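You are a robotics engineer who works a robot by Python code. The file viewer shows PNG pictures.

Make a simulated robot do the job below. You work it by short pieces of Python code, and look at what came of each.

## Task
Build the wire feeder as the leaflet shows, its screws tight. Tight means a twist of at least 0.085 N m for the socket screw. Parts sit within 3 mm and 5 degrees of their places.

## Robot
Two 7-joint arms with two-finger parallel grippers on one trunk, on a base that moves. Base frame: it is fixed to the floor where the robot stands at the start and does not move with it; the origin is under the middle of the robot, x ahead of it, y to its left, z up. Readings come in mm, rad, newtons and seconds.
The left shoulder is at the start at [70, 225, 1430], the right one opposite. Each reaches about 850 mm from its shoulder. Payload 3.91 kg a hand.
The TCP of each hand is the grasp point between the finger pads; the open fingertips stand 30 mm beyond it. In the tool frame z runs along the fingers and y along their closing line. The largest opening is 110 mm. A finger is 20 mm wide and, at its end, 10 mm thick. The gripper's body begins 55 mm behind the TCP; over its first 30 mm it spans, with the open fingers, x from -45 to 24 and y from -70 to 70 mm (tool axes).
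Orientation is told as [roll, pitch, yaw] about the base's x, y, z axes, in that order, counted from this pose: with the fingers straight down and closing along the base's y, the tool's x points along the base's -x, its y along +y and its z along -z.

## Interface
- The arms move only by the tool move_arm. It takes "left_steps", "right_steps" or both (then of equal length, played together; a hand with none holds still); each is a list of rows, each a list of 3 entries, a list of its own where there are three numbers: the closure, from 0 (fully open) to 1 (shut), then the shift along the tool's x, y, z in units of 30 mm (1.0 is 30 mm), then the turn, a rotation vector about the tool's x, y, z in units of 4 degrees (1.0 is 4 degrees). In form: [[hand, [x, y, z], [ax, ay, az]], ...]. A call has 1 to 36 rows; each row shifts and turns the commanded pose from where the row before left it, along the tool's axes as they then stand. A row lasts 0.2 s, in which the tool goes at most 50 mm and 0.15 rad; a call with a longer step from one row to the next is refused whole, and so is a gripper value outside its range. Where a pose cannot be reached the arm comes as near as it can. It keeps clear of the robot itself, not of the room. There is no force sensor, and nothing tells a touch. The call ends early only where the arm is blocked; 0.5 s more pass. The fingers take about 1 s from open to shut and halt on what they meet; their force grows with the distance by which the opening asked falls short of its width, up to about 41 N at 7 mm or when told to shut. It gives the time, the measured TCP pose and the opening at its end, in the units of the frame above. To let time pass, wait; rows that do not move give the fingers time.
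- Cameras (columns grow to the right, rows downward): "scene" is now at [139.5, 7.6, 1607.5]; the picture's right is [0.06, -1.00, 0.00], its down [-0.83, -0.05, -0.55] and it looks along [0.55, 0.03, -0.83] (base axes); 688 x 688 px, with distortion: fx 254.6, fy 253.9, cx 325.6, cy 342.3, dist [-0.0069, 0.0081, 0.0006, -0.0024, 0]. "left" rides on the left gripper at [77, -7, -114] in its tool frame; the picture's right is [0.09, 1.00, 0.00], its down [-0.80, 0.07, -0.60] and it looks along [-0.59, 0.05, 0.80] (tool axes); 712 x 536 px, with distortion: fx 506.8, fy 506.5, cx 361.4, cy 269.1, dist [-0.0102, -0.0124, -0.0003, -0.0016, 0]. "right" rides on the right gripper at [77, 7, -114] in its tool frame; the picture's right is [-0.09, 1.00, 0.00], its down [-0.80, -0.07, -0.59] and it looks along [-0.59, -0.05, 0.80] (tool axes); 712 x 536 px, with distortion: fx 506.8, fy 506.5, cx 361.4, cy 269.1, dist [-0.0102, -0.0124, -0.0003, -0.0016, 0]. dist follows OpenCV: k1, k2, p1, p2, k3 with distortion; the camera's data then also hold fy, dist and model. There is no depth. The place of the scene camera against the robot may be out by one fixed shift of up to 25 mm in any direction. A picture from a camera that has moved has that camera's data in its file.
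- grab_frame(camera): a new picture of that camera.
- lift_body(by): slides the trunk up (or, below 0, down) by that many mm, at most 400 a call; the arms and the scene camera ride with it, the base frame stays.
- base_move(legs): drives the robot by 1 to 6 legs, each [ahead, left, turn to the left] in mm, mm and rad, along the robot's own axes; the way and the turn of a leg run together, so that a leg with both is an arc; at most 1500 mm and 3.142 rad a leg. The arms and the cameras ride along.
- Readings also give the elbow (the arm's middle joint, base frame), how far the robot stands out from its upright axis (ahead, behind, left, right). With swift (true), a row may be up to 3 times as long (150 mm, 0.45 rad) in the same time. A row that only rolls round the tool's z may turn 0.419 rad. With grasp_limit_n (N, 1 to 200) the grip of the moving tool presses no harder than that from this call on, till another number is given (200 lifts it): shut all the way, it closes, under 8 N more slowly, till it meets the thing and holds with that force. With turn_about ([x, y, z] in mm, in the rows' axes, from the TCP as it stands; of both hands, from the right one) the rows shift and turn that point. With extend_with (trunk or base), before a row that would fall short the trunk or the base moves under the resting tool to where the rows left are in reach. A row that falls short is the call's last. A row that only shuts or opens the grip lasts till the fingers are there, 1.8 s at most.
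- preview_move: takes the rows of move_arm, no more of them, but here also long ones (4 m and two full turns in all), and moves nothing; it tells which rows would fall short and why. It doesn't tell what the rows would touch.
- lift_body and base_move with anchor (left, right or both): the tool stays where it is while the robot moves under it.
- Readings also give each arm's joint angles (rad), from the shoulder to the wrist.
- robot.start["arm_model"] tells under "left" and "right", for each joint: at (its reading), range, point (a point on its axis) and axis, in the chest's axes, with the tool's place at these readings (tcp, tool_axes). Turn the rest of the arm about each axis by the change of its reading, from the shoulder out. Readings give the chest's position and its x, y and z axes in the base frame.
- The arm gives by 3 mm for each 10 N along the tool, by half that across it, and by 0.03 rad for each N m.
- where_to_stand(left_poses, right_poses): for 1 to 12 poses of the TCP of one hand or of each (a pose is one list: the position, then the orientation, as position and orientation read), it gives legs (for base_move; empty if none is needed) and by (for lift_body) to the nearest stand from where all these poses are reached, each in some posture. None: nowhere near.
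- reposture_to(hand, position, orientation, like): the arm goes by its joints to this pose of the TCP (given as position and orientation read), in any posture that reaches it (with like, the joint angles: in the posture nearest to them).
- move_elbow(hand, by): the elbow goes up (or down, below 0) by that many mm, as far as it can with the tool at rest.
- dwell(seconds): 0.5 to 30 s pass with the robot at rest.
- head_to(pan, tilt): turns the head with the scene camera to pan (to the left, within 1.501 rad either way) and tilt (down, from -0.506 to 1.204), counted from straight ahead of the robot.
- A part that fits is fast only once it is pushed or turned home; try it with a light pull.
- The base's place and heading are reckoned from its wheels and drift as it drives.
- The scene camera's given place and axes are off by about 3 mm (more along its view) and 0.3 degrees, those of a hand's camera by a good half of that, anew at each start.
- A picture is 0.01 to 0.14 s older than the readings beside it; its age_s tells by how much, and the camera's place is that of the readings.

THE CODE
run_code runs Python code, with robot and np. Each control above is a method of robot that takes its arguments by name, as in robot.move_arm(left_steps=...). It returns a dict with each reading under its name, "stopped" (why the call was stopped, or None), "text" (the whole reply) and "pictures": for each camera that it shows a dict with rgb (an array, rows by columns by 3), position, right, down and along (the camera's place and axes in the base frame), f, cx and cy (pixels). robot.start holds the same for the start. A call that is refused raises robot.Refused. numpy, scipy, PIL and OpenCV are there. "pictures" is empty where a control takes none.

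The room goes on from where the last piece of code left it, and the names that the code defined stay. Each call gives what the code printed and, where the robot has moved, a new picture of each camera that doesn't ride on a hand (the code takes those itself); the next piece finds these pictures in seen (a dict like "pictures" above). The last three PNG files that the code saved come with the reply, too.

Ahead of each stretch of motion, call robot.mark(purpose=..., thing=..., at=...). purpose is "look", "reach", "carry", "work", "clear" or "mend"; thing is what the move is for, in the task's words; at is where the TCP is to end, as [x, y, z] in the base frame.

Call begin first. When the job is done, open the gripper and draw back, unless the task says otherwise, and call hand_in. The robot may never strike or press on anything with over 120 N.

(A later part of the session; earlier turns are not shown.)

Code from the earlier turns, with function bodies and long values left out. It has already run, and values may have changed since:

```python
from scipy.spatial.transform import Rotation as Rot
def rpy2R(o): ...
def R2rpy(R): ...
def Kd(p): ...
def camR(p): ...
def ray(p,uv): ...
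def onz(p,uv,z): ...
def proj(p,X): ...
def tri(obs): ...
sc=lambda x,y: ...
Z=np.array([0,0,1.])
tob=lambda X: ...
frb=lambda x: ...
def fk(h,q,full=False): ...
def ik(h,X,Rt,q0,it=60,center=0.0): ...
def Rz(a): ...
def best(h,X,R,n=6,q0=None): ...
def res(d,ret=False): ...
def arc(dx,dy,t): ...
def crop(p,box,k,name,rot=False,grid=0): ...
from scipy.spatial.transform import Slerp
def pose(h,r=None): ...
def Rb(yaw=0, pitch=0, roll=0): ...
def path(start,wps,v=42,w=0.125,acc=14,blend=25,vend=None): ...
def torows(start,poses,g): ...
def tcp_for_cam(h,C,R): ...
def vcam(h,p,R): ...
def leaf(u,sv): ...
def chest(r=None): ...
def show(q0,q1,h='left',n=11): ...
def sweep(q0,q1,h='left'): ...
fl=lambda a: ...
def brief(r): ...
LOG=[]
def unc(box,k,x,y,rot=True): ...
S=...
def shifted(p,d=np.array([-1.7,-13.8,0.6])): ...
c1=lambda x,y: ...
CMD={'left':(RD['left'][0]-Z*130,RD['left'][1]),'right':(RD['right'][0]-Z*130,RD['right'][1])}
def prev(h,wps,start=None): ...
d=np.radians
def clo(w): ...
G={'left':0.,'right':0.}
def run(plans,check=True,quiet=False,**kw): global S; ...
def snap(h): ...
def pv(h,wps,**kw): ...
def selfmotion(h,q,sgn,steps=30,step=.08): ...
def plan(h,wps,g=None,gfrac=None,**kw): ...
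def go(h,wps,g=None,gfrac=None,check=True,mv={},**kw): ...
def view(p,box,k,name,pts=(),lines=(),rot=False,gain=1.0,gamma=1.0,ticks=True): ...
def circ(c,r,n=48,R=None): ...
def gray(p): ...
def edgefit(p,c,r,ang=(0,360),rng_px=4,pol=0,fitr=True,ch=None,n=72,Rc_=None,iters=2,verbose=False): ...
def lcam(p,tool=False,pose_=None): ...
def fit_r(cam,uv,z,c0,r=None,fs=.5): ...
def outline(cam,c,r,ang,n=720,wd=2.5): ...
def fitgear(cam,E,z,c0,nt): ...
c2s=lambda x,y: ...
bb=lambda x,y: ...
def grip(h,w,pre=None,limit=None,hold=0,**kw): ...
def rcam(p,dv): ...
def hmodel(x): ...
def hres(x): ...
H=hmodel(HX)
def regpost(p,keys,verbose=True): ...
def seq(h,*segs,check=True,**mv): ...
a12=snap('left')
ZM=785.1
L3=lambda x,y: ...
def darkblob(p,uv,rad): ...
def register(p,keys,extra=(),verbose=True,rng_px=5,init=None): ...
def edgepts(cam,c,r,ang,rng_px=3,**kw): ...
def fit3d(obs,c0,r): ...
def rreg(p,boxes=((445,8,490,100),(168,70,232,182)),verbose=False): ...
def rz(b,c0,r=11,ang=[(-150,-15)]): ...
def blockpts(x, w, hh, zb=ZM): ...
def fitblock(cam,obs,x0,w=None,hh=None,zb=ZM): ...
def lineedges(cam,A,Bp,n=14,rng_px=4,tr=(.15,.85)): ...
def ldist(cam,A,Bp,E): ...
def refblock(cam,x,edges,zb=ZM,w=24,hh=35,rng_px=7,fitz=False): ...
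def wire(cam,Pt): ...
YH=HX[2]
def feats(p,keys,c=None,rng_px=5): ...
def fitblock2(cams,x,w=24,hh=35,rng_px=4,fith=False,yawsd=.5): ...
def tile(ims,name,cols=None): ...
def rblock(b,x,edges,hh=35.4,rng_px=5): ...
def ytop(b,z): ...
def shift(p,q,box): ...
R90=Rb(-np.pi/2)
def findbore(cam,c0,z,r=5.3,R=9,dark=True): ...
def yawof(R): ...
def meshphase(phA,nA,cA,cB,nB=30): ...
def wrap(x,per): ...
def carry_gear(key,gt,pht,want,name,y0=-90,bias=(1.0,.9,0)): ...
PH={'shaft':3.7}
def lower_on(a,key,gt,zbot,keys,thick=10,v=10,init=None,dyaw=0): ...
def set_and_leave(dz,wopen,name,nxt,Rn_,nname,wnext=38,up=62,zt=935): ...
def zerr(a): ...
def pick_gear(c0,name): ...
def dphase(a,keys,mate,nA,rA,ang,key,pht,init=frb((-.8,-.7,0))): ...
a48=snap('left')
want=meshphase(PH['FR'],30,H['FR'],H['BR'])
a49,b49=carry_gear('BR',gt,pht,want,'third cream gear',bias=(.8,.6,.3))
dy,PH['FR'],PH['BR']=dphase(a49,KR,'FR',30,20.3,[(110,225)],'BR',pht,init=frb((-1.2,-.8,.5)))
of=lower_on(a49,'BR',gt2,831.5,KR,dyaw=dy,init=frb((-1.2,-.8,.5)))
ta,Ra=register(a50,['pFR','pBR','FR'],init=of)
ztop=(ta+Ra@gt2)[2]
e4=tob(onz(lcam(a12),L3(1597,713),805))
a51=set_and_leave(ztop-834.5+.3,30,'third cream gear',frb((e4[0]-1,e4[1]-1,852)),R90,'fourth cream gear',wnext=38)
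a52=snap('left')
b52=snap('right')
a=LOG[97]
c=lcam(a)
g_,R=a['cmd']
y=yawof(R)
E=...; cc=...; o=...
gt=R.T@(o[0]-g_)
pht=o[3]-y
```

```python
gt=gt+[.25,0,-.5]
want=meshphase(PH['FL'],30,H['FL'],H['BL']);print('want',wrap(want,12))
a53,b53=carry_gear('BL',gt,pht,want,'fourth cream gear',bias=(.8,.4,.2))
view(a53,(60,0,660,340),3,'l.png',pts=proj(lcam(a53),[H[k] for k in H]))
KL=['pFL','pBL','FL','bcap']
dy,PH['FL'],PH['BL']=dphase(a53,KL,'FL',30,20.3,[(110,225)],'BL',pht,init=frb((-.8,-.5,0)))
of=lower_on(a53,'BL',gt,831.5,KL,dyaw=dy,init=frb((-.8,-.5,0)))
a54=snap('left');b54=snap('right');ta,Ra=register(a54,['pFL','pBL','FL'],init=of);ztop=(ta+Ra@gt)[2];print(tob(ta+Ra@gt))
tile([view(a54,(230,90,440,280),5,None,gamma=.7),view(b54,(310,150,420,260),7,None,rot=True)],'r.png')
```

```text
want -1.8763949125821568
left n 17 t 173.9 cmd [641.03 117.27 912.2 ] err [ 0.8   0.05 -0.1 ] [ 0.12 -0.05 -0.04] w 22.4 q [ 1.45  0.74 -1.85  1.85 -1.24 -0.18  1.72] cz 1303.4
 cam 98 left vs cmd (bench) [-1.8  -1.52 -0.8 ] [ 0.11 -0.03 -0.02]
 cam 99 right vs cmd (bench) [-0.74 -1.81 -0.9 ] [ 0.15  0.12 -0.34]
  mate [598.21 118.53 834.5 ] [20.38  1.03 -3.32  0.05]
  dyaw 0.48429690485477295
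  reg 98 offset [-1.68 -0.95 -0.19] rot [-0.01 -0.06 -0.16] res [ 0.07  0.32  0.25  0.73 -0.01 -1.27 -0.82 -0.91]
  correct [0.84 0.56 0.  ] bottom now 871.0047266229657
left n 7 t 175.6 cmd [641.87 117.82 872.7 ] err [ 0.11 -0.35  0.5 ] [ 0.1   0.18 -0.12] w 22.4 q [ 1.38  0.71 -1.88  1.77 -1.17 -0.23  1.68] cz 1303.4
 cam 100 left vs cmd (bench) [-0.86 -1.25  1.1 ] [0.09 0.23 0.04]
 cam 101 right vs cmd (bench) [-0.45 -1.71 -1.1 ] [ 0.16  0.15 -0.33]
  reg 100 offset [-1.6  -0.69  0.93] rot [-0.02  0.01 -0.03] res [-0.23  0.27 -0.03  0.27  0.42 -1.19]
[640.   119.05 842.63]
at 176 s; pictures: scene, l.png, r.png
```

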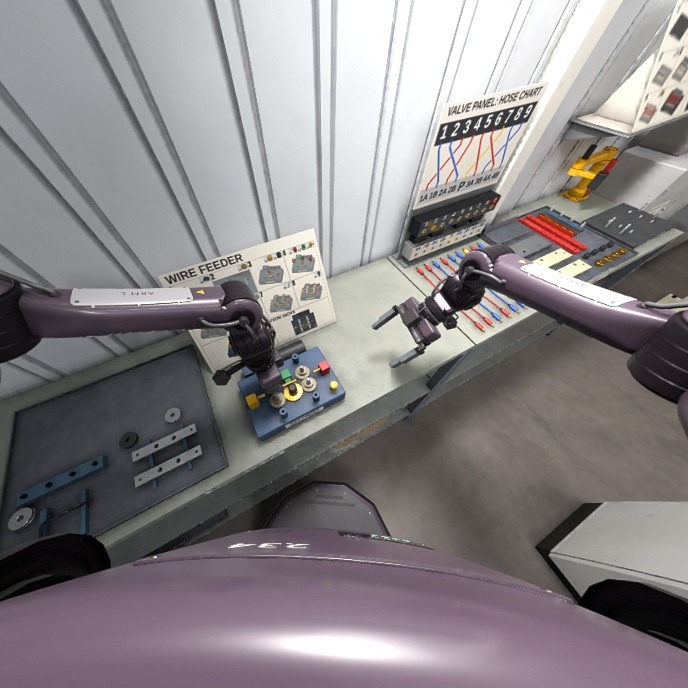

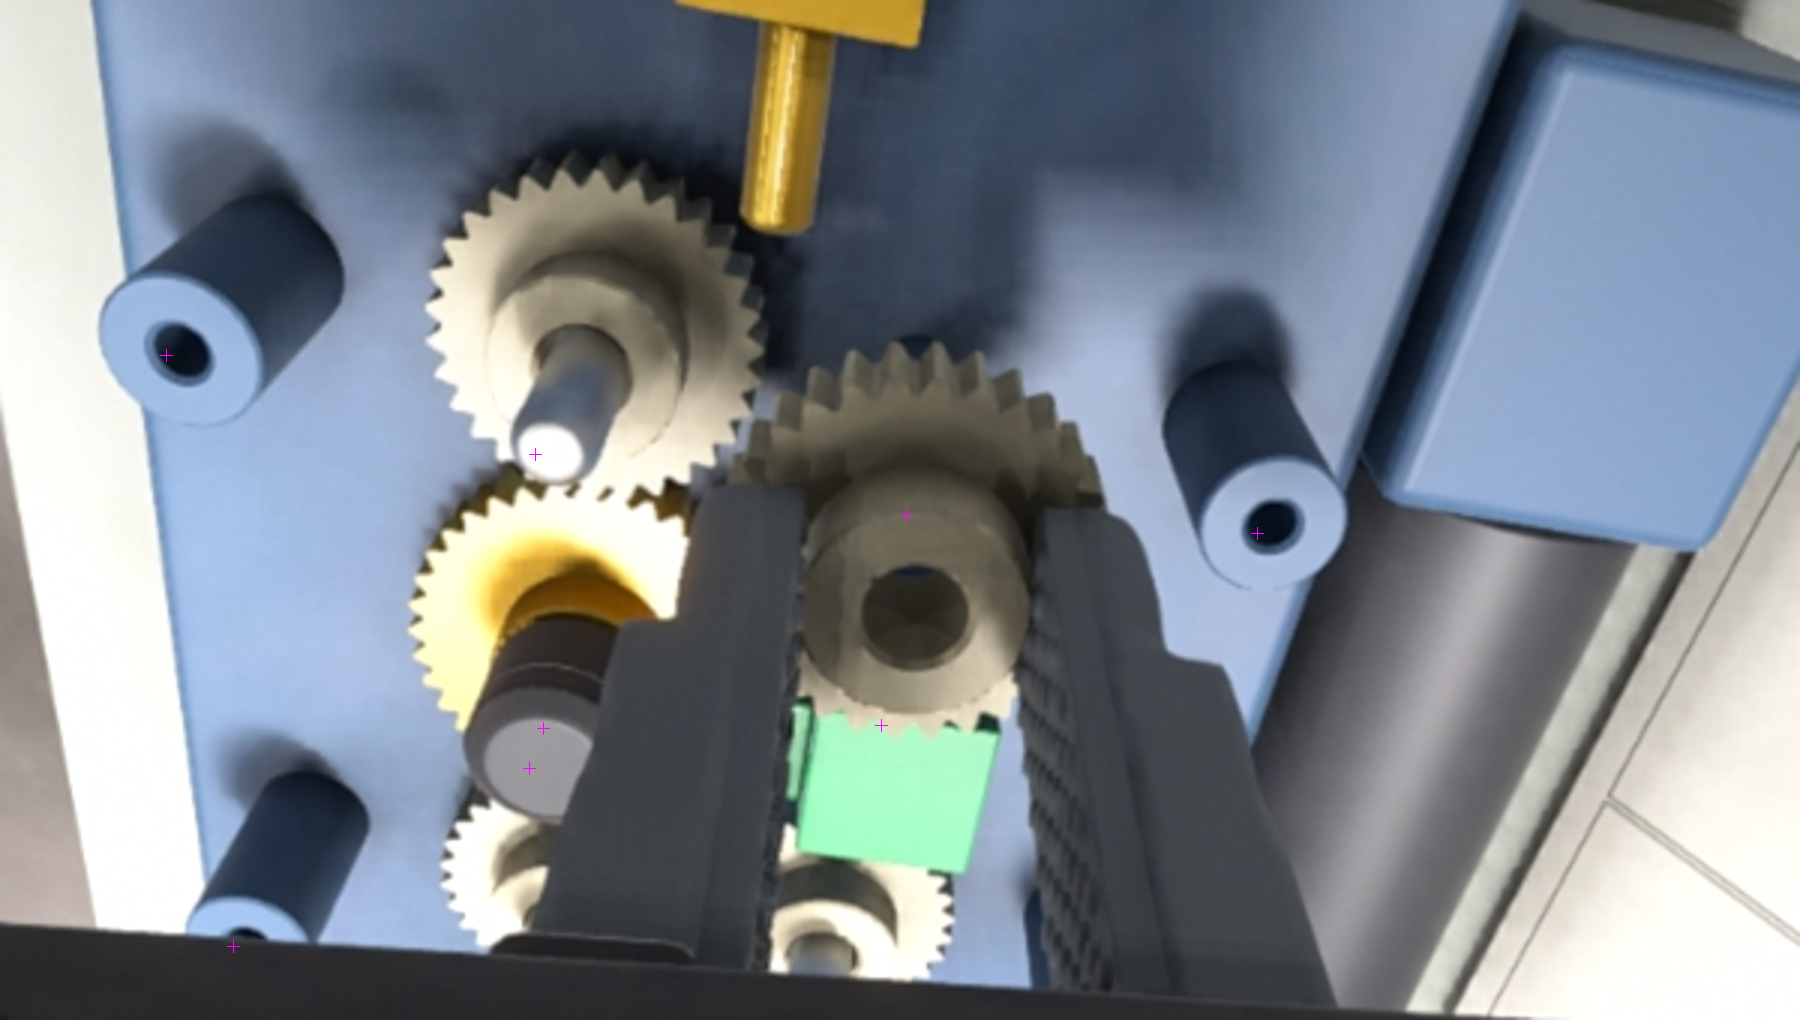

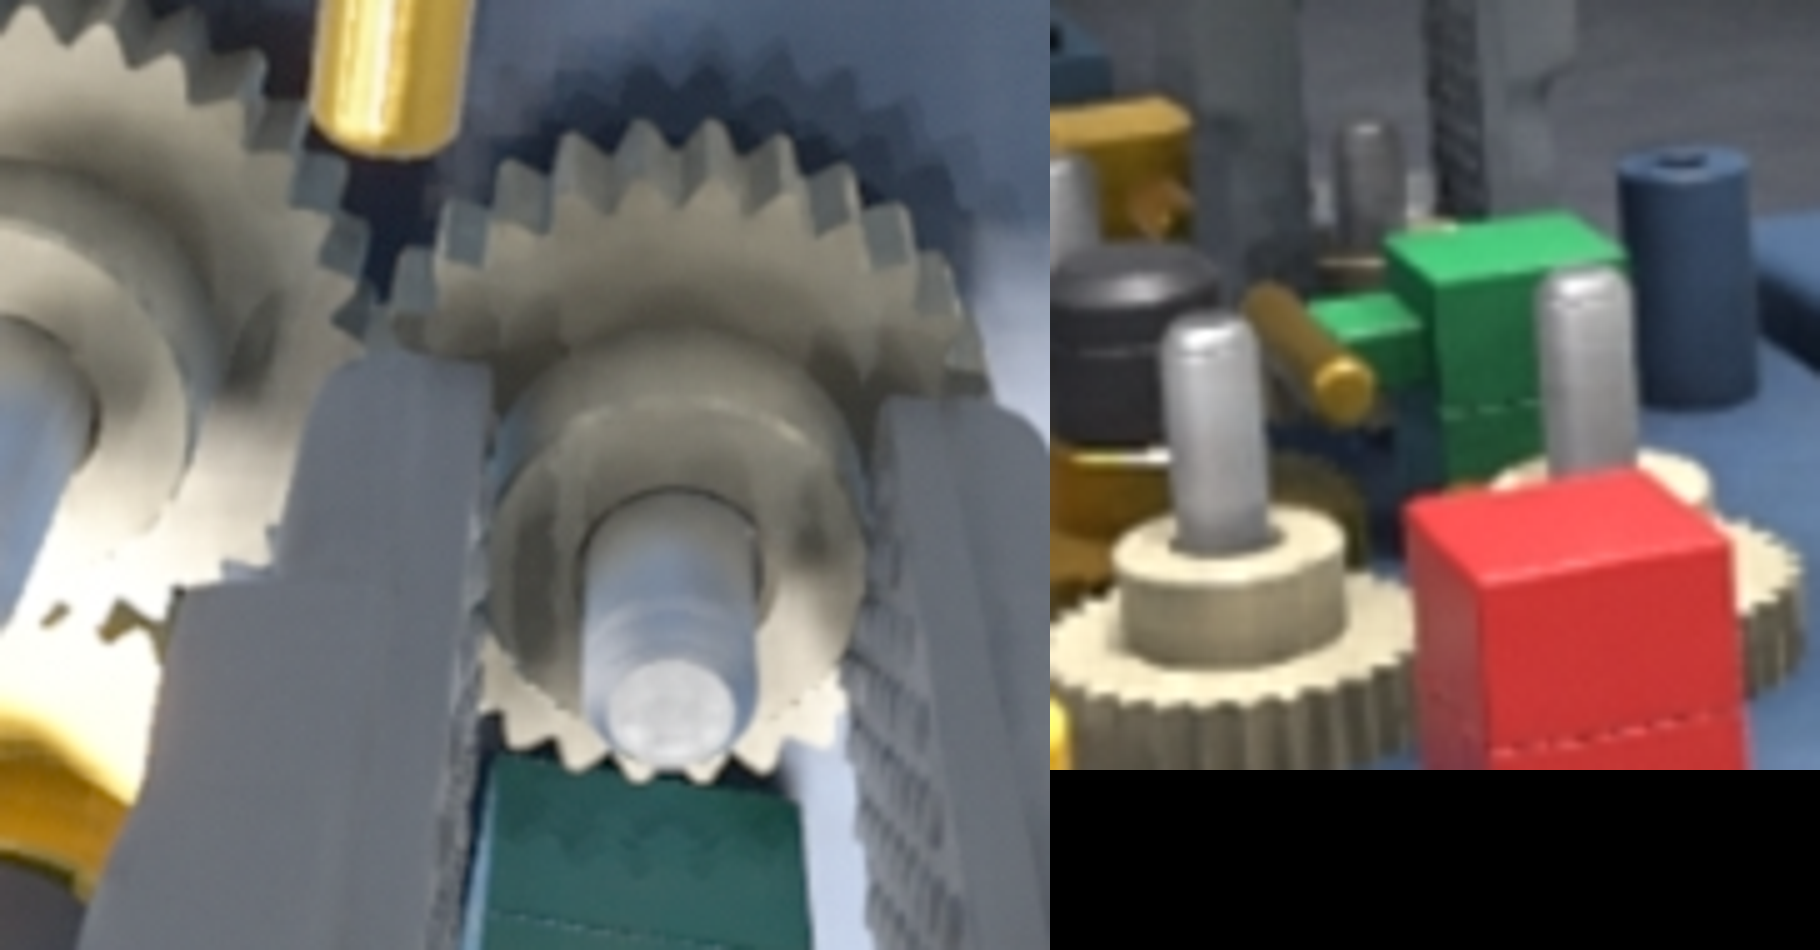

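```python
p0,R=CMD['left']
go('left',[(p0-Z*8.2,R)],v=5,acc=4,vend=2)
a55=snap('left');ta,Ra=register(a55,['pFL','pBL','FL'],init=of);print(tob(ta+Ra@gt))
c=a49['cam'];L6=lambda x,y:unc((60,0,660,340),3,x,y,rot=False)
print('green tube end',tob(onz(c,L6(732,262),850)),'yellow tube end',tob(onz(a53['cam'],L6(778,232),850)))
c=lcam(a48)
for z in(795,796,797):
    o=edgefit(c,onz(c,L3(211,560),z),20,rng_px=3);print(z,tob(o[0]),o[1:3])
o=edgefit(c,np.r_[o[0][:2],ZM],20,rng_px=4,ang=[(80,190)]);print(tob(o[0]),o[1:3])
hb={k:tob(v) for k,v in H.items()}
def rectpts(c,hx,hy): return np.array([(c[0]+i*hx,c[1]+j*hy) for i in np.linspace(-1,1,15) for j in np.linspace(-1,1,15)])
def obst(rolls):
    O=[(hb['shaft'][:2],11)]+[(hb[k][:2],9) for k in('pFL','pFR','pBL','pBR')]+[(hb[k][:2],20.2 if k in rolls else 4.8) for k in('FL','FR','BL','BR')]
    Pn=np.vstack([rectpts((644.6,73.9),12,12),rectpts((620.2,73.5),3.6,20),rectpts((618.4,175.5),12,12),rectpts((618.6,152),3.6,12),rectpts((620.7,-29.1),12,12),rectpts((620.5,-5.5),3.6,12)])
    return O+[(p,0) for p in Pn]
def clearance(key,yaw,w,rolls):
    c0=hb[key][:2];f=np.array([np.cos(yaw),np.sin(yaw)]);l=np.array([-f[1],f[0]]);m=1e9
    for p,r in obst(rolls):
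        if np.linalg.norm(p-c0)<1:continue
        x,y=abs((p-c0)@f),abs((p-c0)@l);m=min(m,np.hypot(max(x-10,0),max(w/2-y,y-w/2-10,0))-r)
    return m
for key,rolls in(('FL',[]),('FL',['BL']),('BL',[]),('BL',['FL']),('FR',[]),('FR',['BR']),('BR',[]),('BR',['FR'])):
    print(key,rolls,' '.join(f"{y}:{clearance(key,d(y),45,rolls):.1f}" for y in range(-180,0,10)))
```

```text
left n 3 t 176.4 cmd [641.87 117.82 864.5 ] err [1.53 0.14 1.6 ] [-0.01  0.06 -0.18] w 22.4 q [ 1.36  0.71 -1.89  1.75 -1.15 -0.24  1.66] cz 1304.3
 cam 102 left vs cmd (bench) [ 0.4  -1.24  3.2 ] [ 0.05 -0.05 -0.17]
  reg 102 offset [-1.5  -0.46  1.54] rot [-0.01 -0.01 -0.09] res [-0.24  0.12 -0.06  0.39  0.49 -0.96]
[640.11 119.28 835.04]
green tube end [619.64  53.19 850.  ] yellow tube end [619.54 141.17 850.  ]
795 [690.27 490.8  795.  ] (np.float64(19.464991218579303), 0.05558462245926421)
796 [689.93 491.37 796.  ] (np.float64(19.347157241300586), 0.059013311136808966)
797 [689.64 491.91 797.  ] (np.float64(19.26687596714728), 0.07598767046098942)
[689.85 491.6  785.1 ] (np.float64(19.859794725645042), 0.034128608669373506)
FL [] -180:1.7 -170:1.1 -160:0.0 -150:0.0 -140:0.0 -130:0.0 -120:0.1 -110:0.6 -100:1.1 -90:1.8 -80:1.3 -70:0.5 -60:0.0 -50:0.0 -40:0.0 -30:0.0 -20:0.0 -10:0.9
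FL ['BL'] -180:1.7 -170:1.1 -160:0.0 -150:0.0 -140:0.0 -130:-3.2 -120:-8.6 -110:-12.4 -100:-11.9 -90:-11.2 -80:-11.7 -70:-12.5 -60:-9.2 -50:-3.8 -40:0.0 -30:0.0 -20:0.0 -10:0.9
BL [] -180:0.4 -170:0.0 -160:0.0 -150:0.0 -140:0.0 -130:0.0 -120:0.0 -110:0.6 -100:1.1 -90:1.8 -80:1.3 -70:0.5 -60:0.4 -50:0.0 -40:0.0 -30:0.0 -20:0.0 -10:0.0
BL ['FL'] -180:0.4 -170:0.0 -160:0.0 -150:0.0 -140:0.0 -130:-3.2 -120:-8.6 -110:-12.4 -100:-11.9 -90:-11.2 -80:-11.7 -70:-12.5 -60:-9.2 -50:-3.8 -40:0.0 -30:0.0 -20:0.0 -10:0.0
FR [] -180:1.7 -170:1.1 -160:0.0 -150:0.0 -140:0.0 -130:0.0 -120:0.0 -110:0.6 -100:1.1 -90:1.8 -80:1.3 -70:0.5 -60:0.6 -50:0.0 -40:0.0 -30:0.0 -20:0.0 -10:0.9
FR ['BR'] -180:1.7 -170:1.1 -160:0.0 -150:0.0 -140:0.0 -130:-3.2 -120:-8.6 -110:-12.4 -100:-11.9 -90:-11.2 -80:-11.7 -70:-12.5 -60:-9.2 -50:-3.8 -40:0.0 -30:0.0 -20:0.0 -10:0.9
BR [] -180:0.9 -170:0.0 -160:0.0 -150:0.0 -140:0.0 -130:0.0 -120:0.2 -110:0.6 -100:1.1 -90:1.8 -80:1.3 -70:0.5 -60:0.0 -50:0.0 -40:0.0 -30:0.0 -20:0.0 -10:0.0
BR ['FR'] -180:0.9 -170:0.0 -160:0.0 -150:0.0 -140:0.0 -130:-3.2 -120:-8.6 -110:-12.4 -100:-11.9 -90:-11.2 -80:-11.7 -70:-12.5 -60:-9.2 -50:-3.8 -40:0.0 -30:0.0 -20:0.0 -10:0.0
at 176 s; pictures: scene
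```

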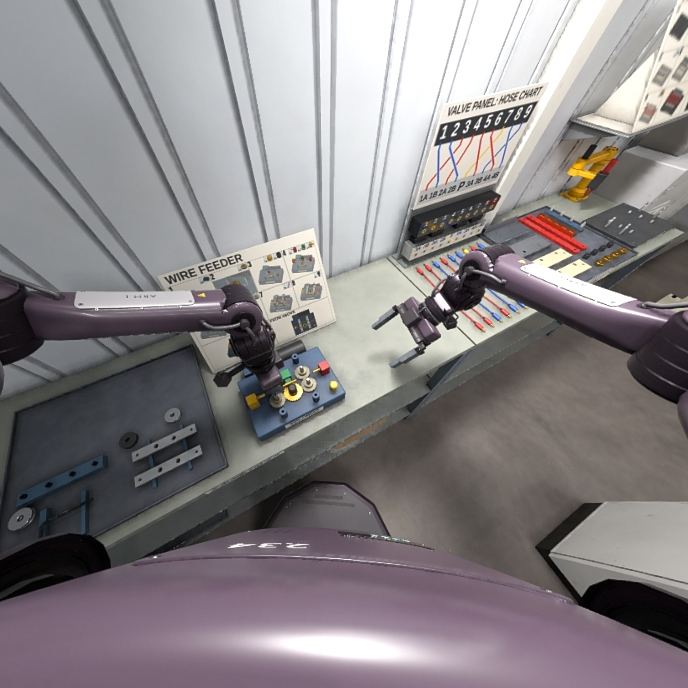

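```python
def leave(wopen,name,nxt,Rn_,nname,wnext=38,up=62,zt=935,back=0):
    p1,R=CMD['left'];p1=p1+Z*back
    robot.mark(purpose='clear',thing=name,at=fl(p1+Z*up))
    if back: seq('left',('r',[(p1,R)]),('g',wopen))
    else: seq('left',('g',wopen))
    a=snap('left')
    robot.mark(purpose='reach',thing=nname,at=fl(nxt-Z*27))
    mid=(p1+nxt)/2;mid[2]=zt;dv=p1-nxt;dv[2]=0;dv/=np.linalg.norm(dv)
    seq('left',('m',[(p1+Z*up,R),(mid,Slerp([0,1],Rot.from_matrix([R,Rn_]))(.5).as_matrix()),(nxt+dv*30+Z*32,Rn_),(nxt,Rn_)],dict(blend=22),(wnext,.35)))
    return a
a56=leave(30,'fourth cream gear',frb((690,491.5,848)),Rb(d(-120)),'first black roll',wnext=52)
a57=snap('left');b57=snap('right')
view(a57,(100,0,640,340),3,'l.png')
tile([view(a56,(230,90,450,280),5,None,gamma=.7),view(b57,(310,150,420,260),7,None,rot=True)],'r.png')
```

```text
left n 1 t 177.2 cmd [641.87 117.82 864.5 ] err [1.43 0.42 0.4 ] [-0.02  0.17 -0.18] w 30.3 q [ 1.36  0.71 -1.89  1.75 -1.15 -0.24  1.66] cz 1303.7
 cam 103 left vs cmd (bench) [0.99 0.12 1.7 ] [ 0.05  0.11 -0.02]
left n 14 t 181.1 cmd [690.  491.5 848. ] err [-0.71 -0.26  0.  ] [-0.21 -0.14  0.14] w 52.2 q [ 1.32  1.71 -2.    1.77 -0.89 -0.09  0.04] cz 1296.5
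 cam 104 left vs cmd (bench) [-0.38  0.29 -0.4 ] [-0.29 -0.11  0.2 ]
 cam 105 right vs cmd (bench) [-0.55 -0.48 -1.2 ] [ 0.07  0.22 -0.3 ]
at 181 s; pictures: scene, l.png, r.png
```

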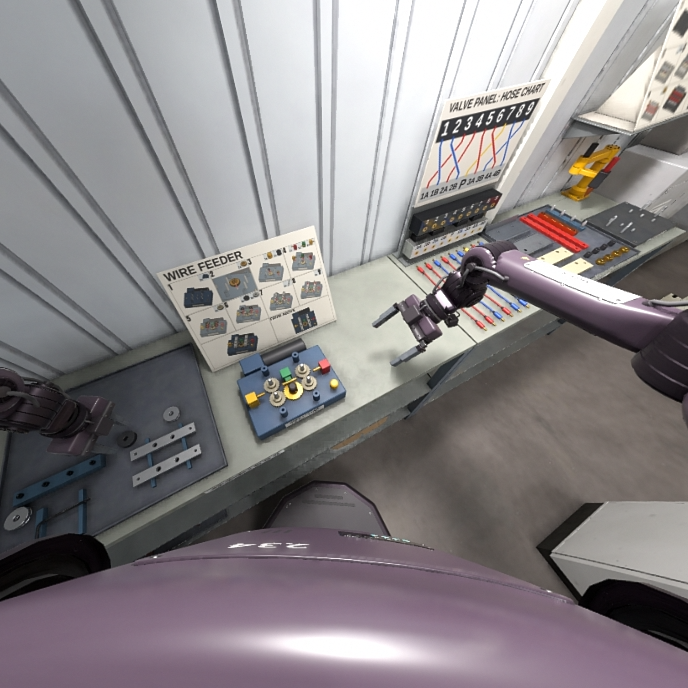

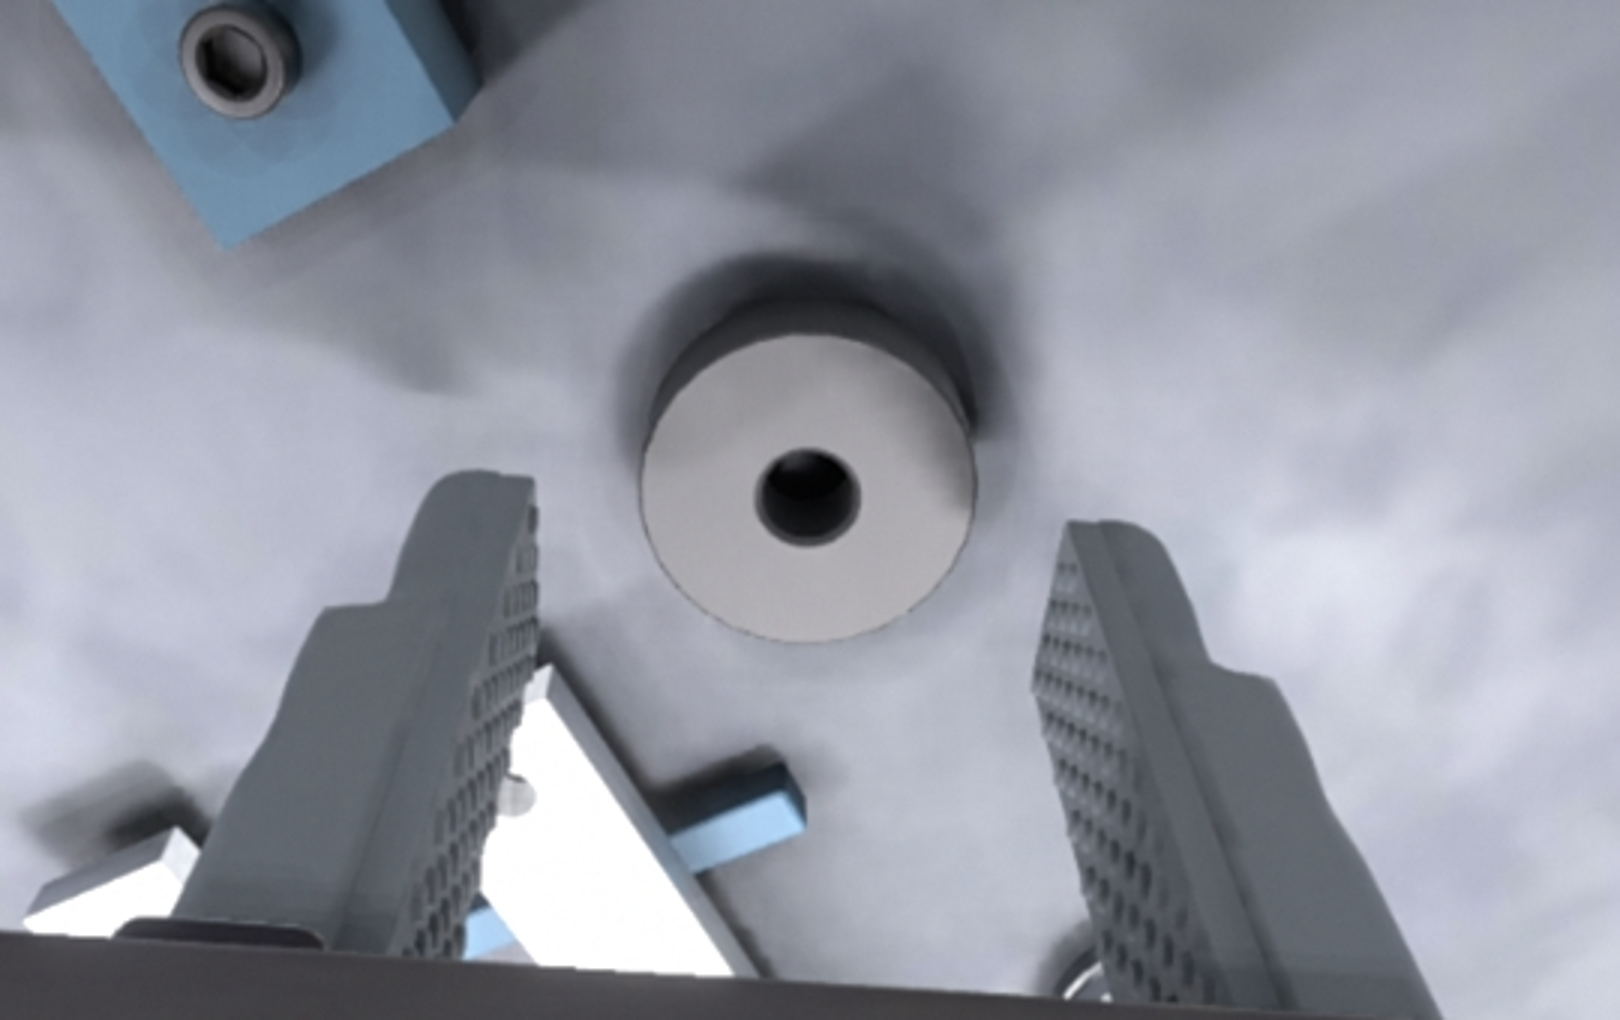

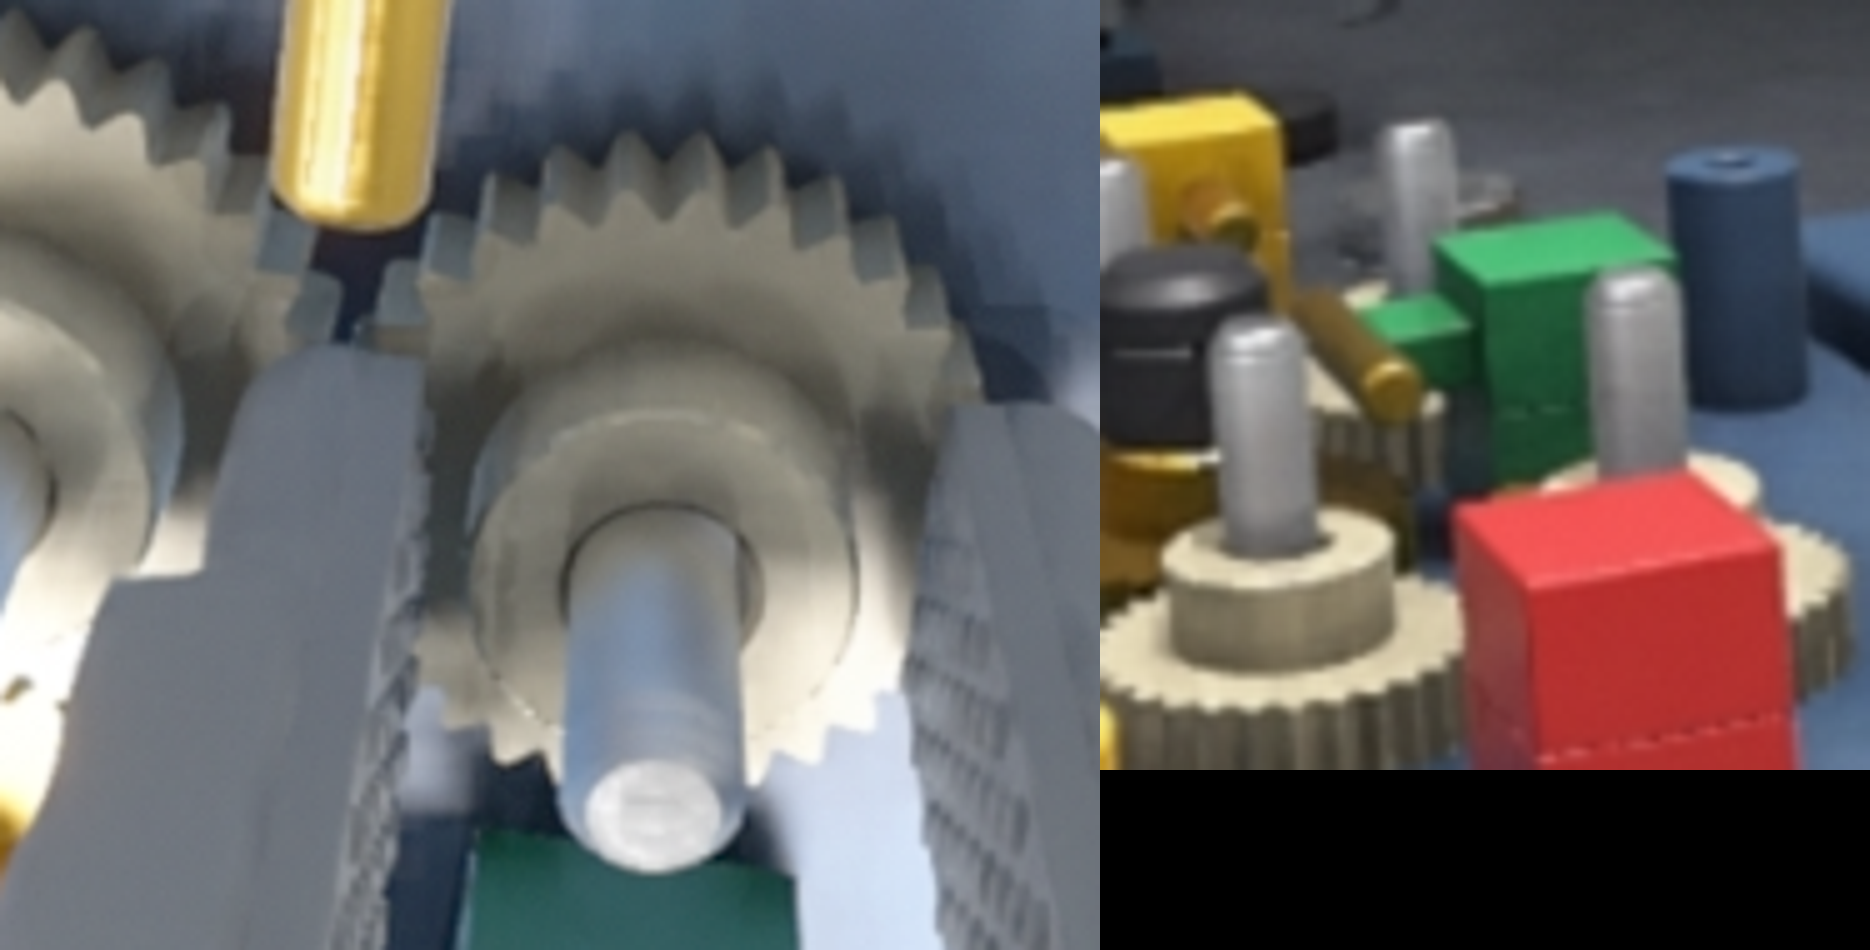

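```python
def pick_roll(c0,name,silver=False):
    a=snap('left');c=lcam(a);t,R=CMD['left'];ze=.8*zerr(a);zf=796.4-ze
    cb,s_=findbore(c,c0,zf,r=5.6,R=12);assert s_>25,s_
    o=edgefit(c,cb,19.4,rng_px=3.5);print(' roll at',tob(o[0]),np.array(o[1:3]),tob(cb));assert abs(o[1]-19.5)<.6 and o[2]<.15
    g_=o[0]+Z*21.6
    robot.mark(purpose='reach',thing=name,at=fl(g_))
    seq('left',('m',[(g_+Z*16,R),(g_,R)],dict(v=12,acc=7,vend=4,blend=4)),('g',0));assert 36<S['left_width']<42
    a=snap('left');c=lcam(a);y=yawof(R)
    cb,s_=findbore(c,g_,g_[2]-21.5,r=5.6,R=4)
    o=edgefit(c,cb,19.4,rng_px=3,ang=[(y+180-55,y+180+55),(y-55,y+55)]);gt=R.T@(o[0]-g_);print(' in hand',gt,np.array(o[1:3]));assert o[2]<.15
    return gt,a,o[3]
def carry_roll(key,gt,name,y,bias=(1.3,.6,0)):
    R=Rb(d(y)+YH);p0,Rs=CMD['left']
    tg=np.r_[H[key][:2],867+4+11.3]-R@gt+frb(bias)
    robot.mark(purpose='carry',thing=name,at=fl(tg-Z*26.5))
    mid=(p0+tg)/2;mid[2]=930;dv=p0-tg;dv[2]=0;dv/=np.linalg.norm(dv)
    seq('left',('m',[(p0+Z*55,Rs),(mid,Slerp([0,1],Rot.from_matrix([Rs,R]))(.6).as_matrix()),(tg+dv*35+Z*22,R),(tg+Z*10,R),(tg,R)],dict(blend=22,vend=5)))
    return snap('left'),snap('right')
gt,ap,E=pick_roll(frb((691,491.5,0)),'first black roll')
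a58,b58=carry_roll('BR',gt,'first black roll',-90)
view(a58,(60,0,660,340),3,'l.png',pts=proj(lcam(a58),[H[k] for k in H]))
t,R=CMD['left'];rc=rreg(b58);cc=t+R@gt-frb((1.3,.6,0))
view(b58,(300,180,400,260),10,'r.png',rot=True,lines=[proj(rc,circ(cc-Z*dz,19.7)) for dz in(0,11.3)])
```

```text
cam 106 left vs cmd (bench) [-0.38  0.29 -0.4 ] [-0.29 -0.11  0.2 ]
 roll at [691.91 491.58 796.68] [19.23  0.05] [692.11 491.35 796.68]
left n 6 t 183.4 cmd [691.91 491.58 818.28] err [-0.06  0.54 -0.68] [-0.12  0.14  0.02] w 38.6 q [ 1.27  1.63 -2.06  1.7  -0.78 -0.07  0.06] cz 1296.5
 cam 107 left vs cmd (bench) [ 0.21  0.   -1.38] [-0.37  0.16  0.13]
 in hand [ 0.23  0.   21.5 ] [19.27  0.04]
left n 19 t 188.5 cmd [642.16  28.83 903.8 ] err [ 2.19 -1.18  0.1 ] [ 0.17  0.12 -0.29] w 38.6 q [ 1.49  0.45 -1.88  1.59 -1.23 -0.08  1.69] cz 1295.3
 cam 108 left vs cmd (bench) [ 2.41 -1.97  1.7 ] [ 0.14  0.14 -0.22]
 cam 109 right vs cmd (bench) [-0.04 -1.36 -1.  ] [ 0.13  0.24 -0.22]
at 188 s; pictures: scene, l.png, r.png
```

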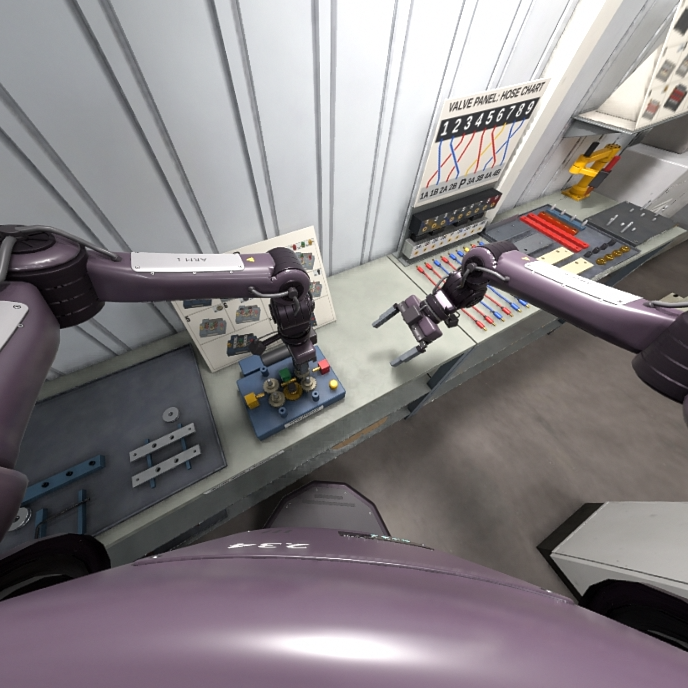

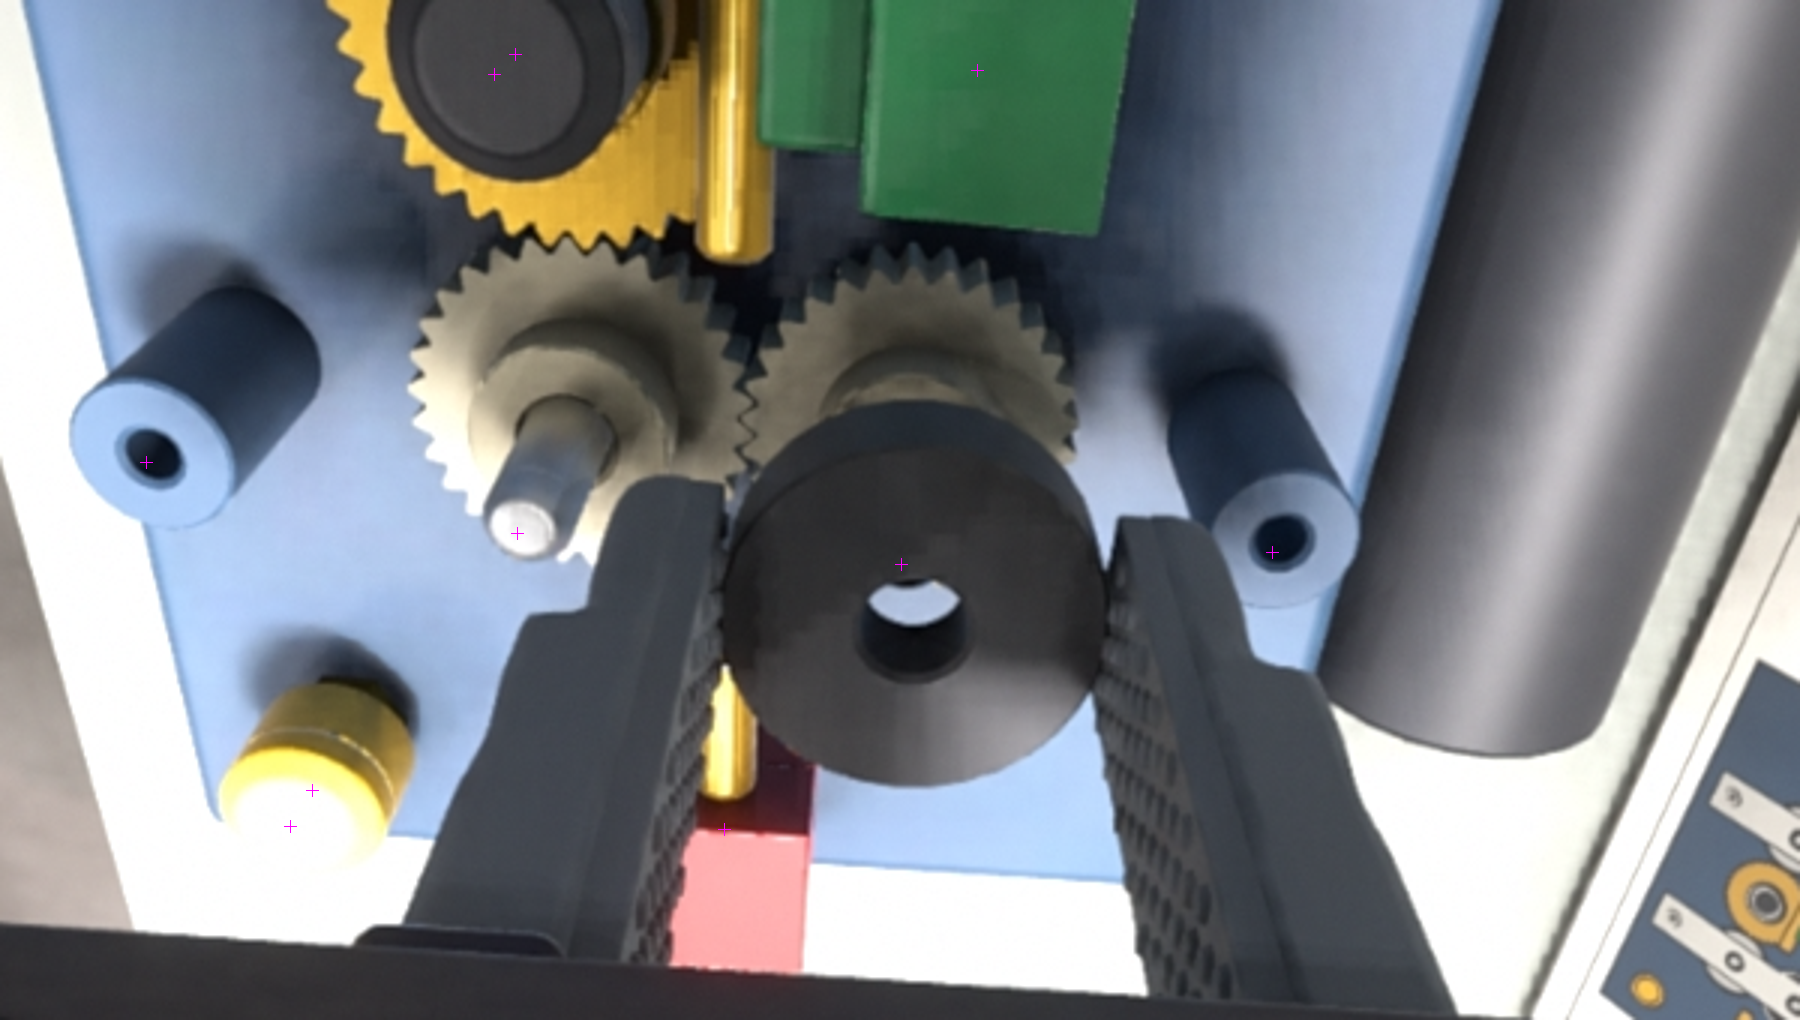

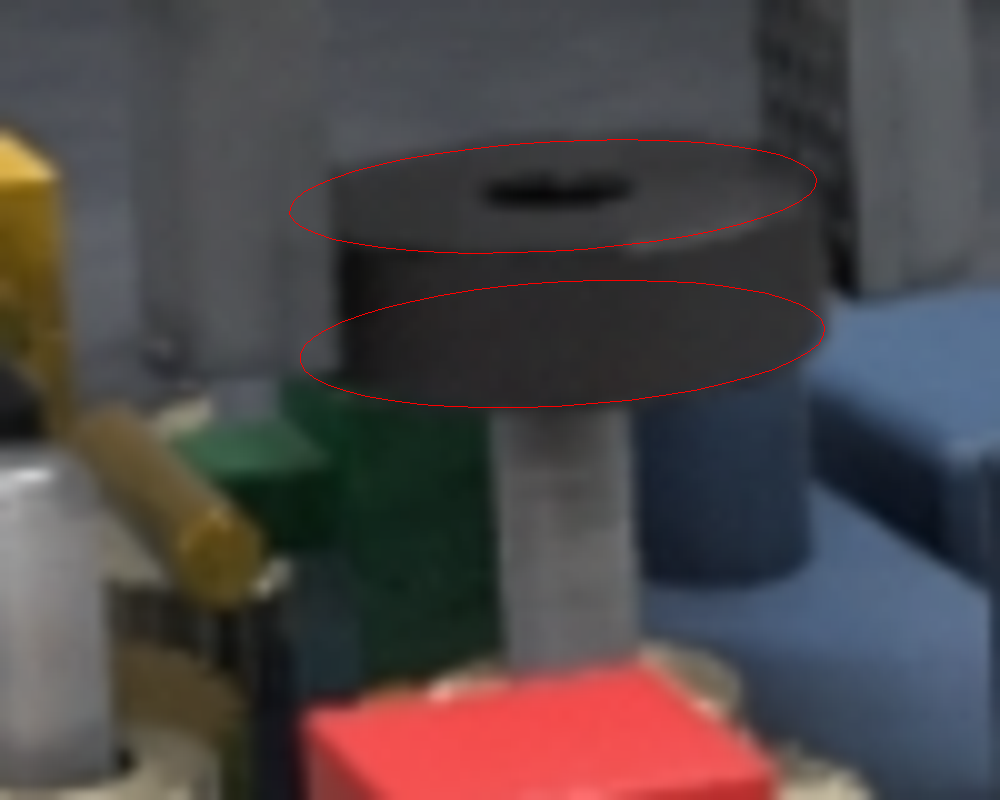

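```python
import inspect
print(gt, tob(CMD['left'][0]), G)
```

```text
[ 0.23  0.   21.5 ] [642.16  28.83 903.8 ] {'left': 1.0, 'right': 0.0}
at 188 s; pictures: none, as the robot has not moved
```

```python
of=lower_on(a58,'BR',gt,845.0,['pFR','pBR','FR','bcap'],thick=11.3,init=frb((-1.2,-.8,.3)))
a59=snap('left');b59=snap('right')
print(tob(CMD['left'][0]), S['left_width'], zerr(a59))
ta,Ra=register(a59,['pFR','pBR','FR','bcap'],init=of)
print('roll top',tob(ta+Ra@gt))
view(a59,(60,0,660,400),2,'l.png');view(b59,(200,100,600,400),3,'r.png',rot=True)
```

```text
reg 108 offset [-0.77 -1.14 -0.42] rot [-0.05  0.04 -0.11] res [-0.27  0.56 -0.45  0.38  0.48 -0.31  0.72 -1.65]
  correct [-0.51  0.56  0.  ] bottom now 870.5750643503484
left n 5 t 189.7 cmd [641.64  29.39 878.22] err [ 1.02 -1.46 -0.52] [ 0.29  0.12 -0.29] w 38.6 q [ 1.44  0.43 -1.9   1.54 -1.19 -0.11  1.66] cz 1295.4
 cam 110 left vs cmd (bench) [ 1.75 -1.87  2.38] [ 0.05  0.2  -0.3 ]
 cam 111 right vs cmd (bench) [-0.07 -1.58 -0.6 ] [ 0.12  0.23 -0.24]
[641.64  29.39 878.22] 38.6 0.775064350348464
  reg 110 offset [-0.64 -1.03 -0.49] rot [-0.08  0.14 -0.17] res [-0.53  0.76 -0.59  0.3   0.99 -0.36  1.21 -1.8 ]
roll top [640.96  28.56 856.23]
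at 190 s; pictures: scene, l.png, r.png
```

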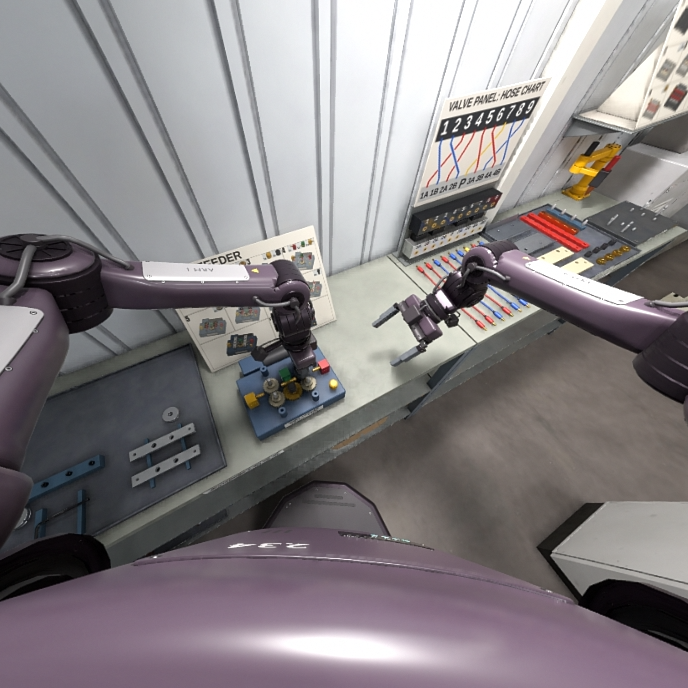

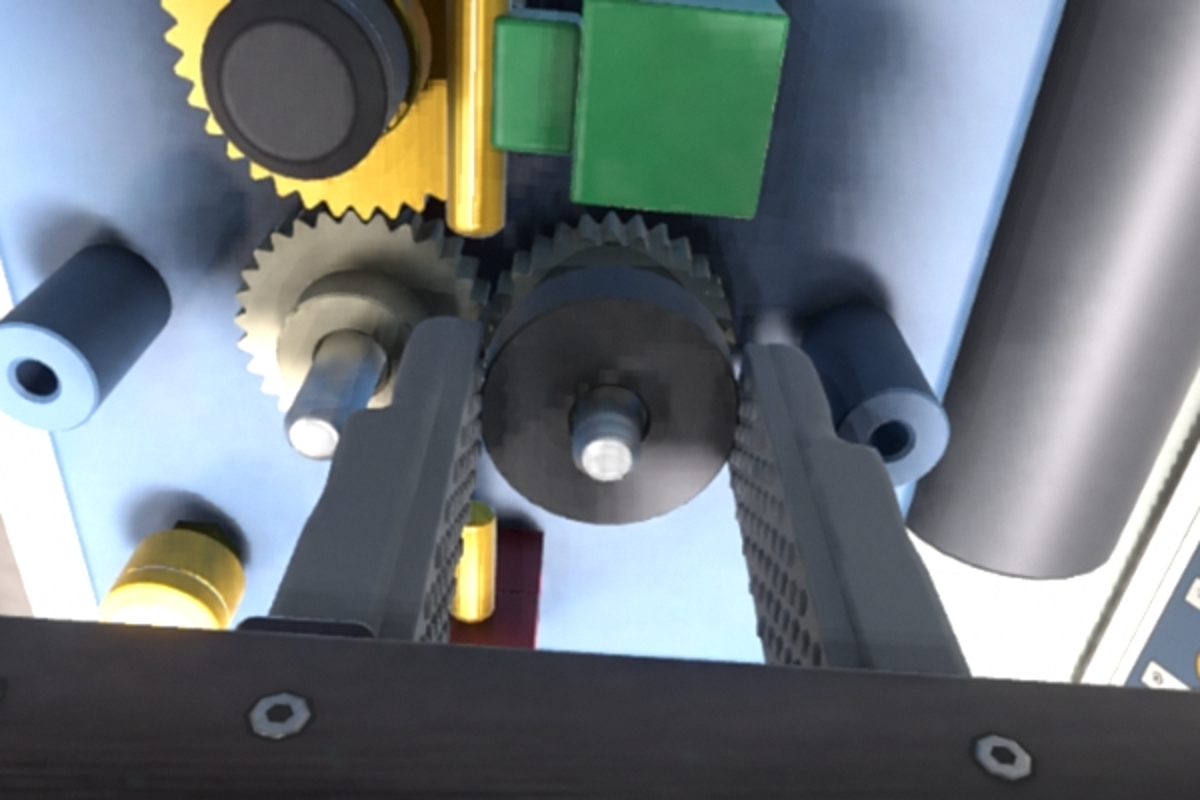

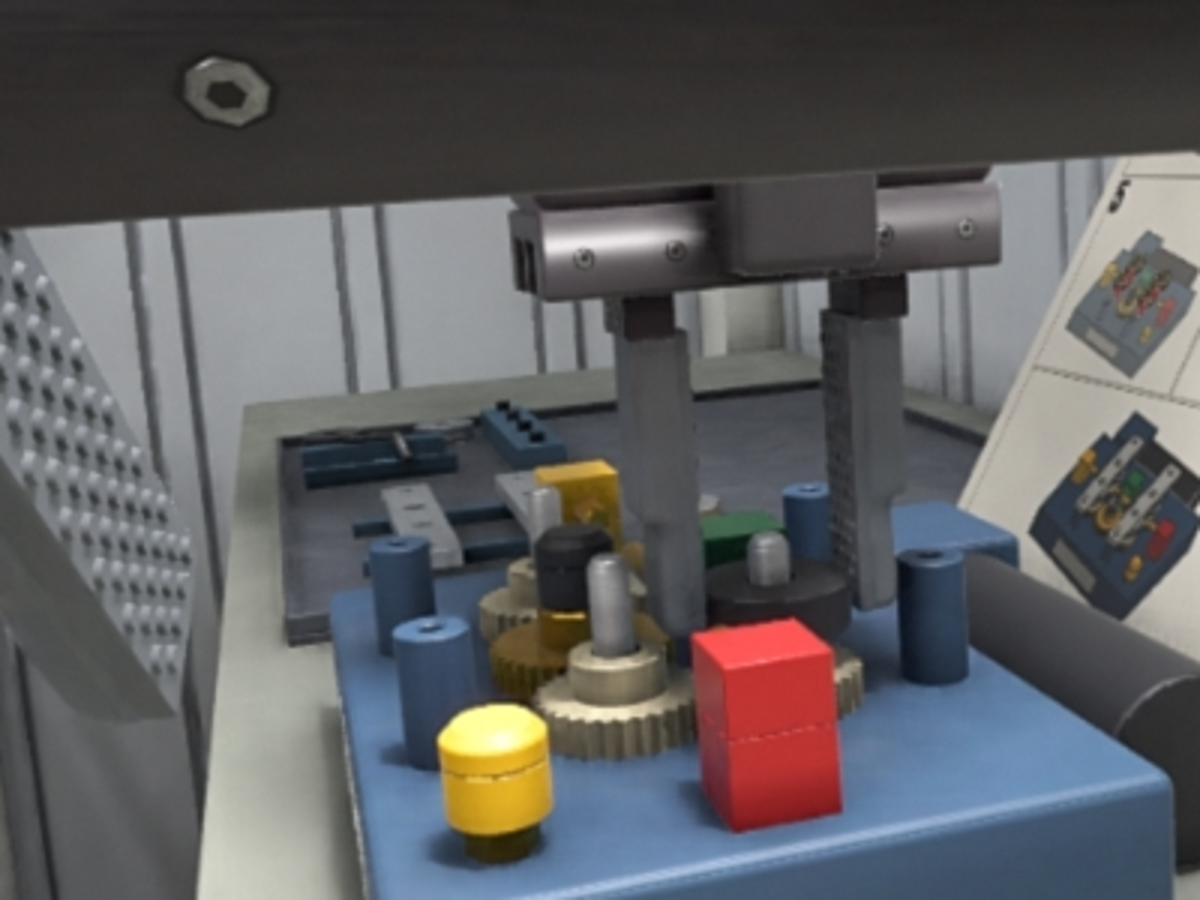

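```python
X=frb((590,700,796))
for p in LOG:
    if 'cmd' in p and p.get('hand',p.get('h','left'))=='left':
        try:
            c=lcam(p);uv=proj(c,X)[0]
            if 0<uv[0]<712 and 0<uv[1]<340 and (X-c['position'])@c['along']>0: print(p['id'],uv,tob(p['cmd'][0]),np.degrees(yawof(p['cmd'][1])))
        except Exception as e: print(p['id'],e)
print(LOG[-1].keys())
```

```text
23 [304.79 282.82] [542.8 393.  822.5] -1718.8733853924696
53 [454.92 279.07] [642.72  74.52 895.14] -10281.05139768058
dict_keys(['position', 'right', 'down', 'along', 'f', 'cx', 'cy', 'fy', 'dist', 'model', 'age_s', 'rgb', 'h', 'tcp', 'cmd', 'w', 'q', 'id'])
at 190 s; pictures: none, as the robot has not moved
```

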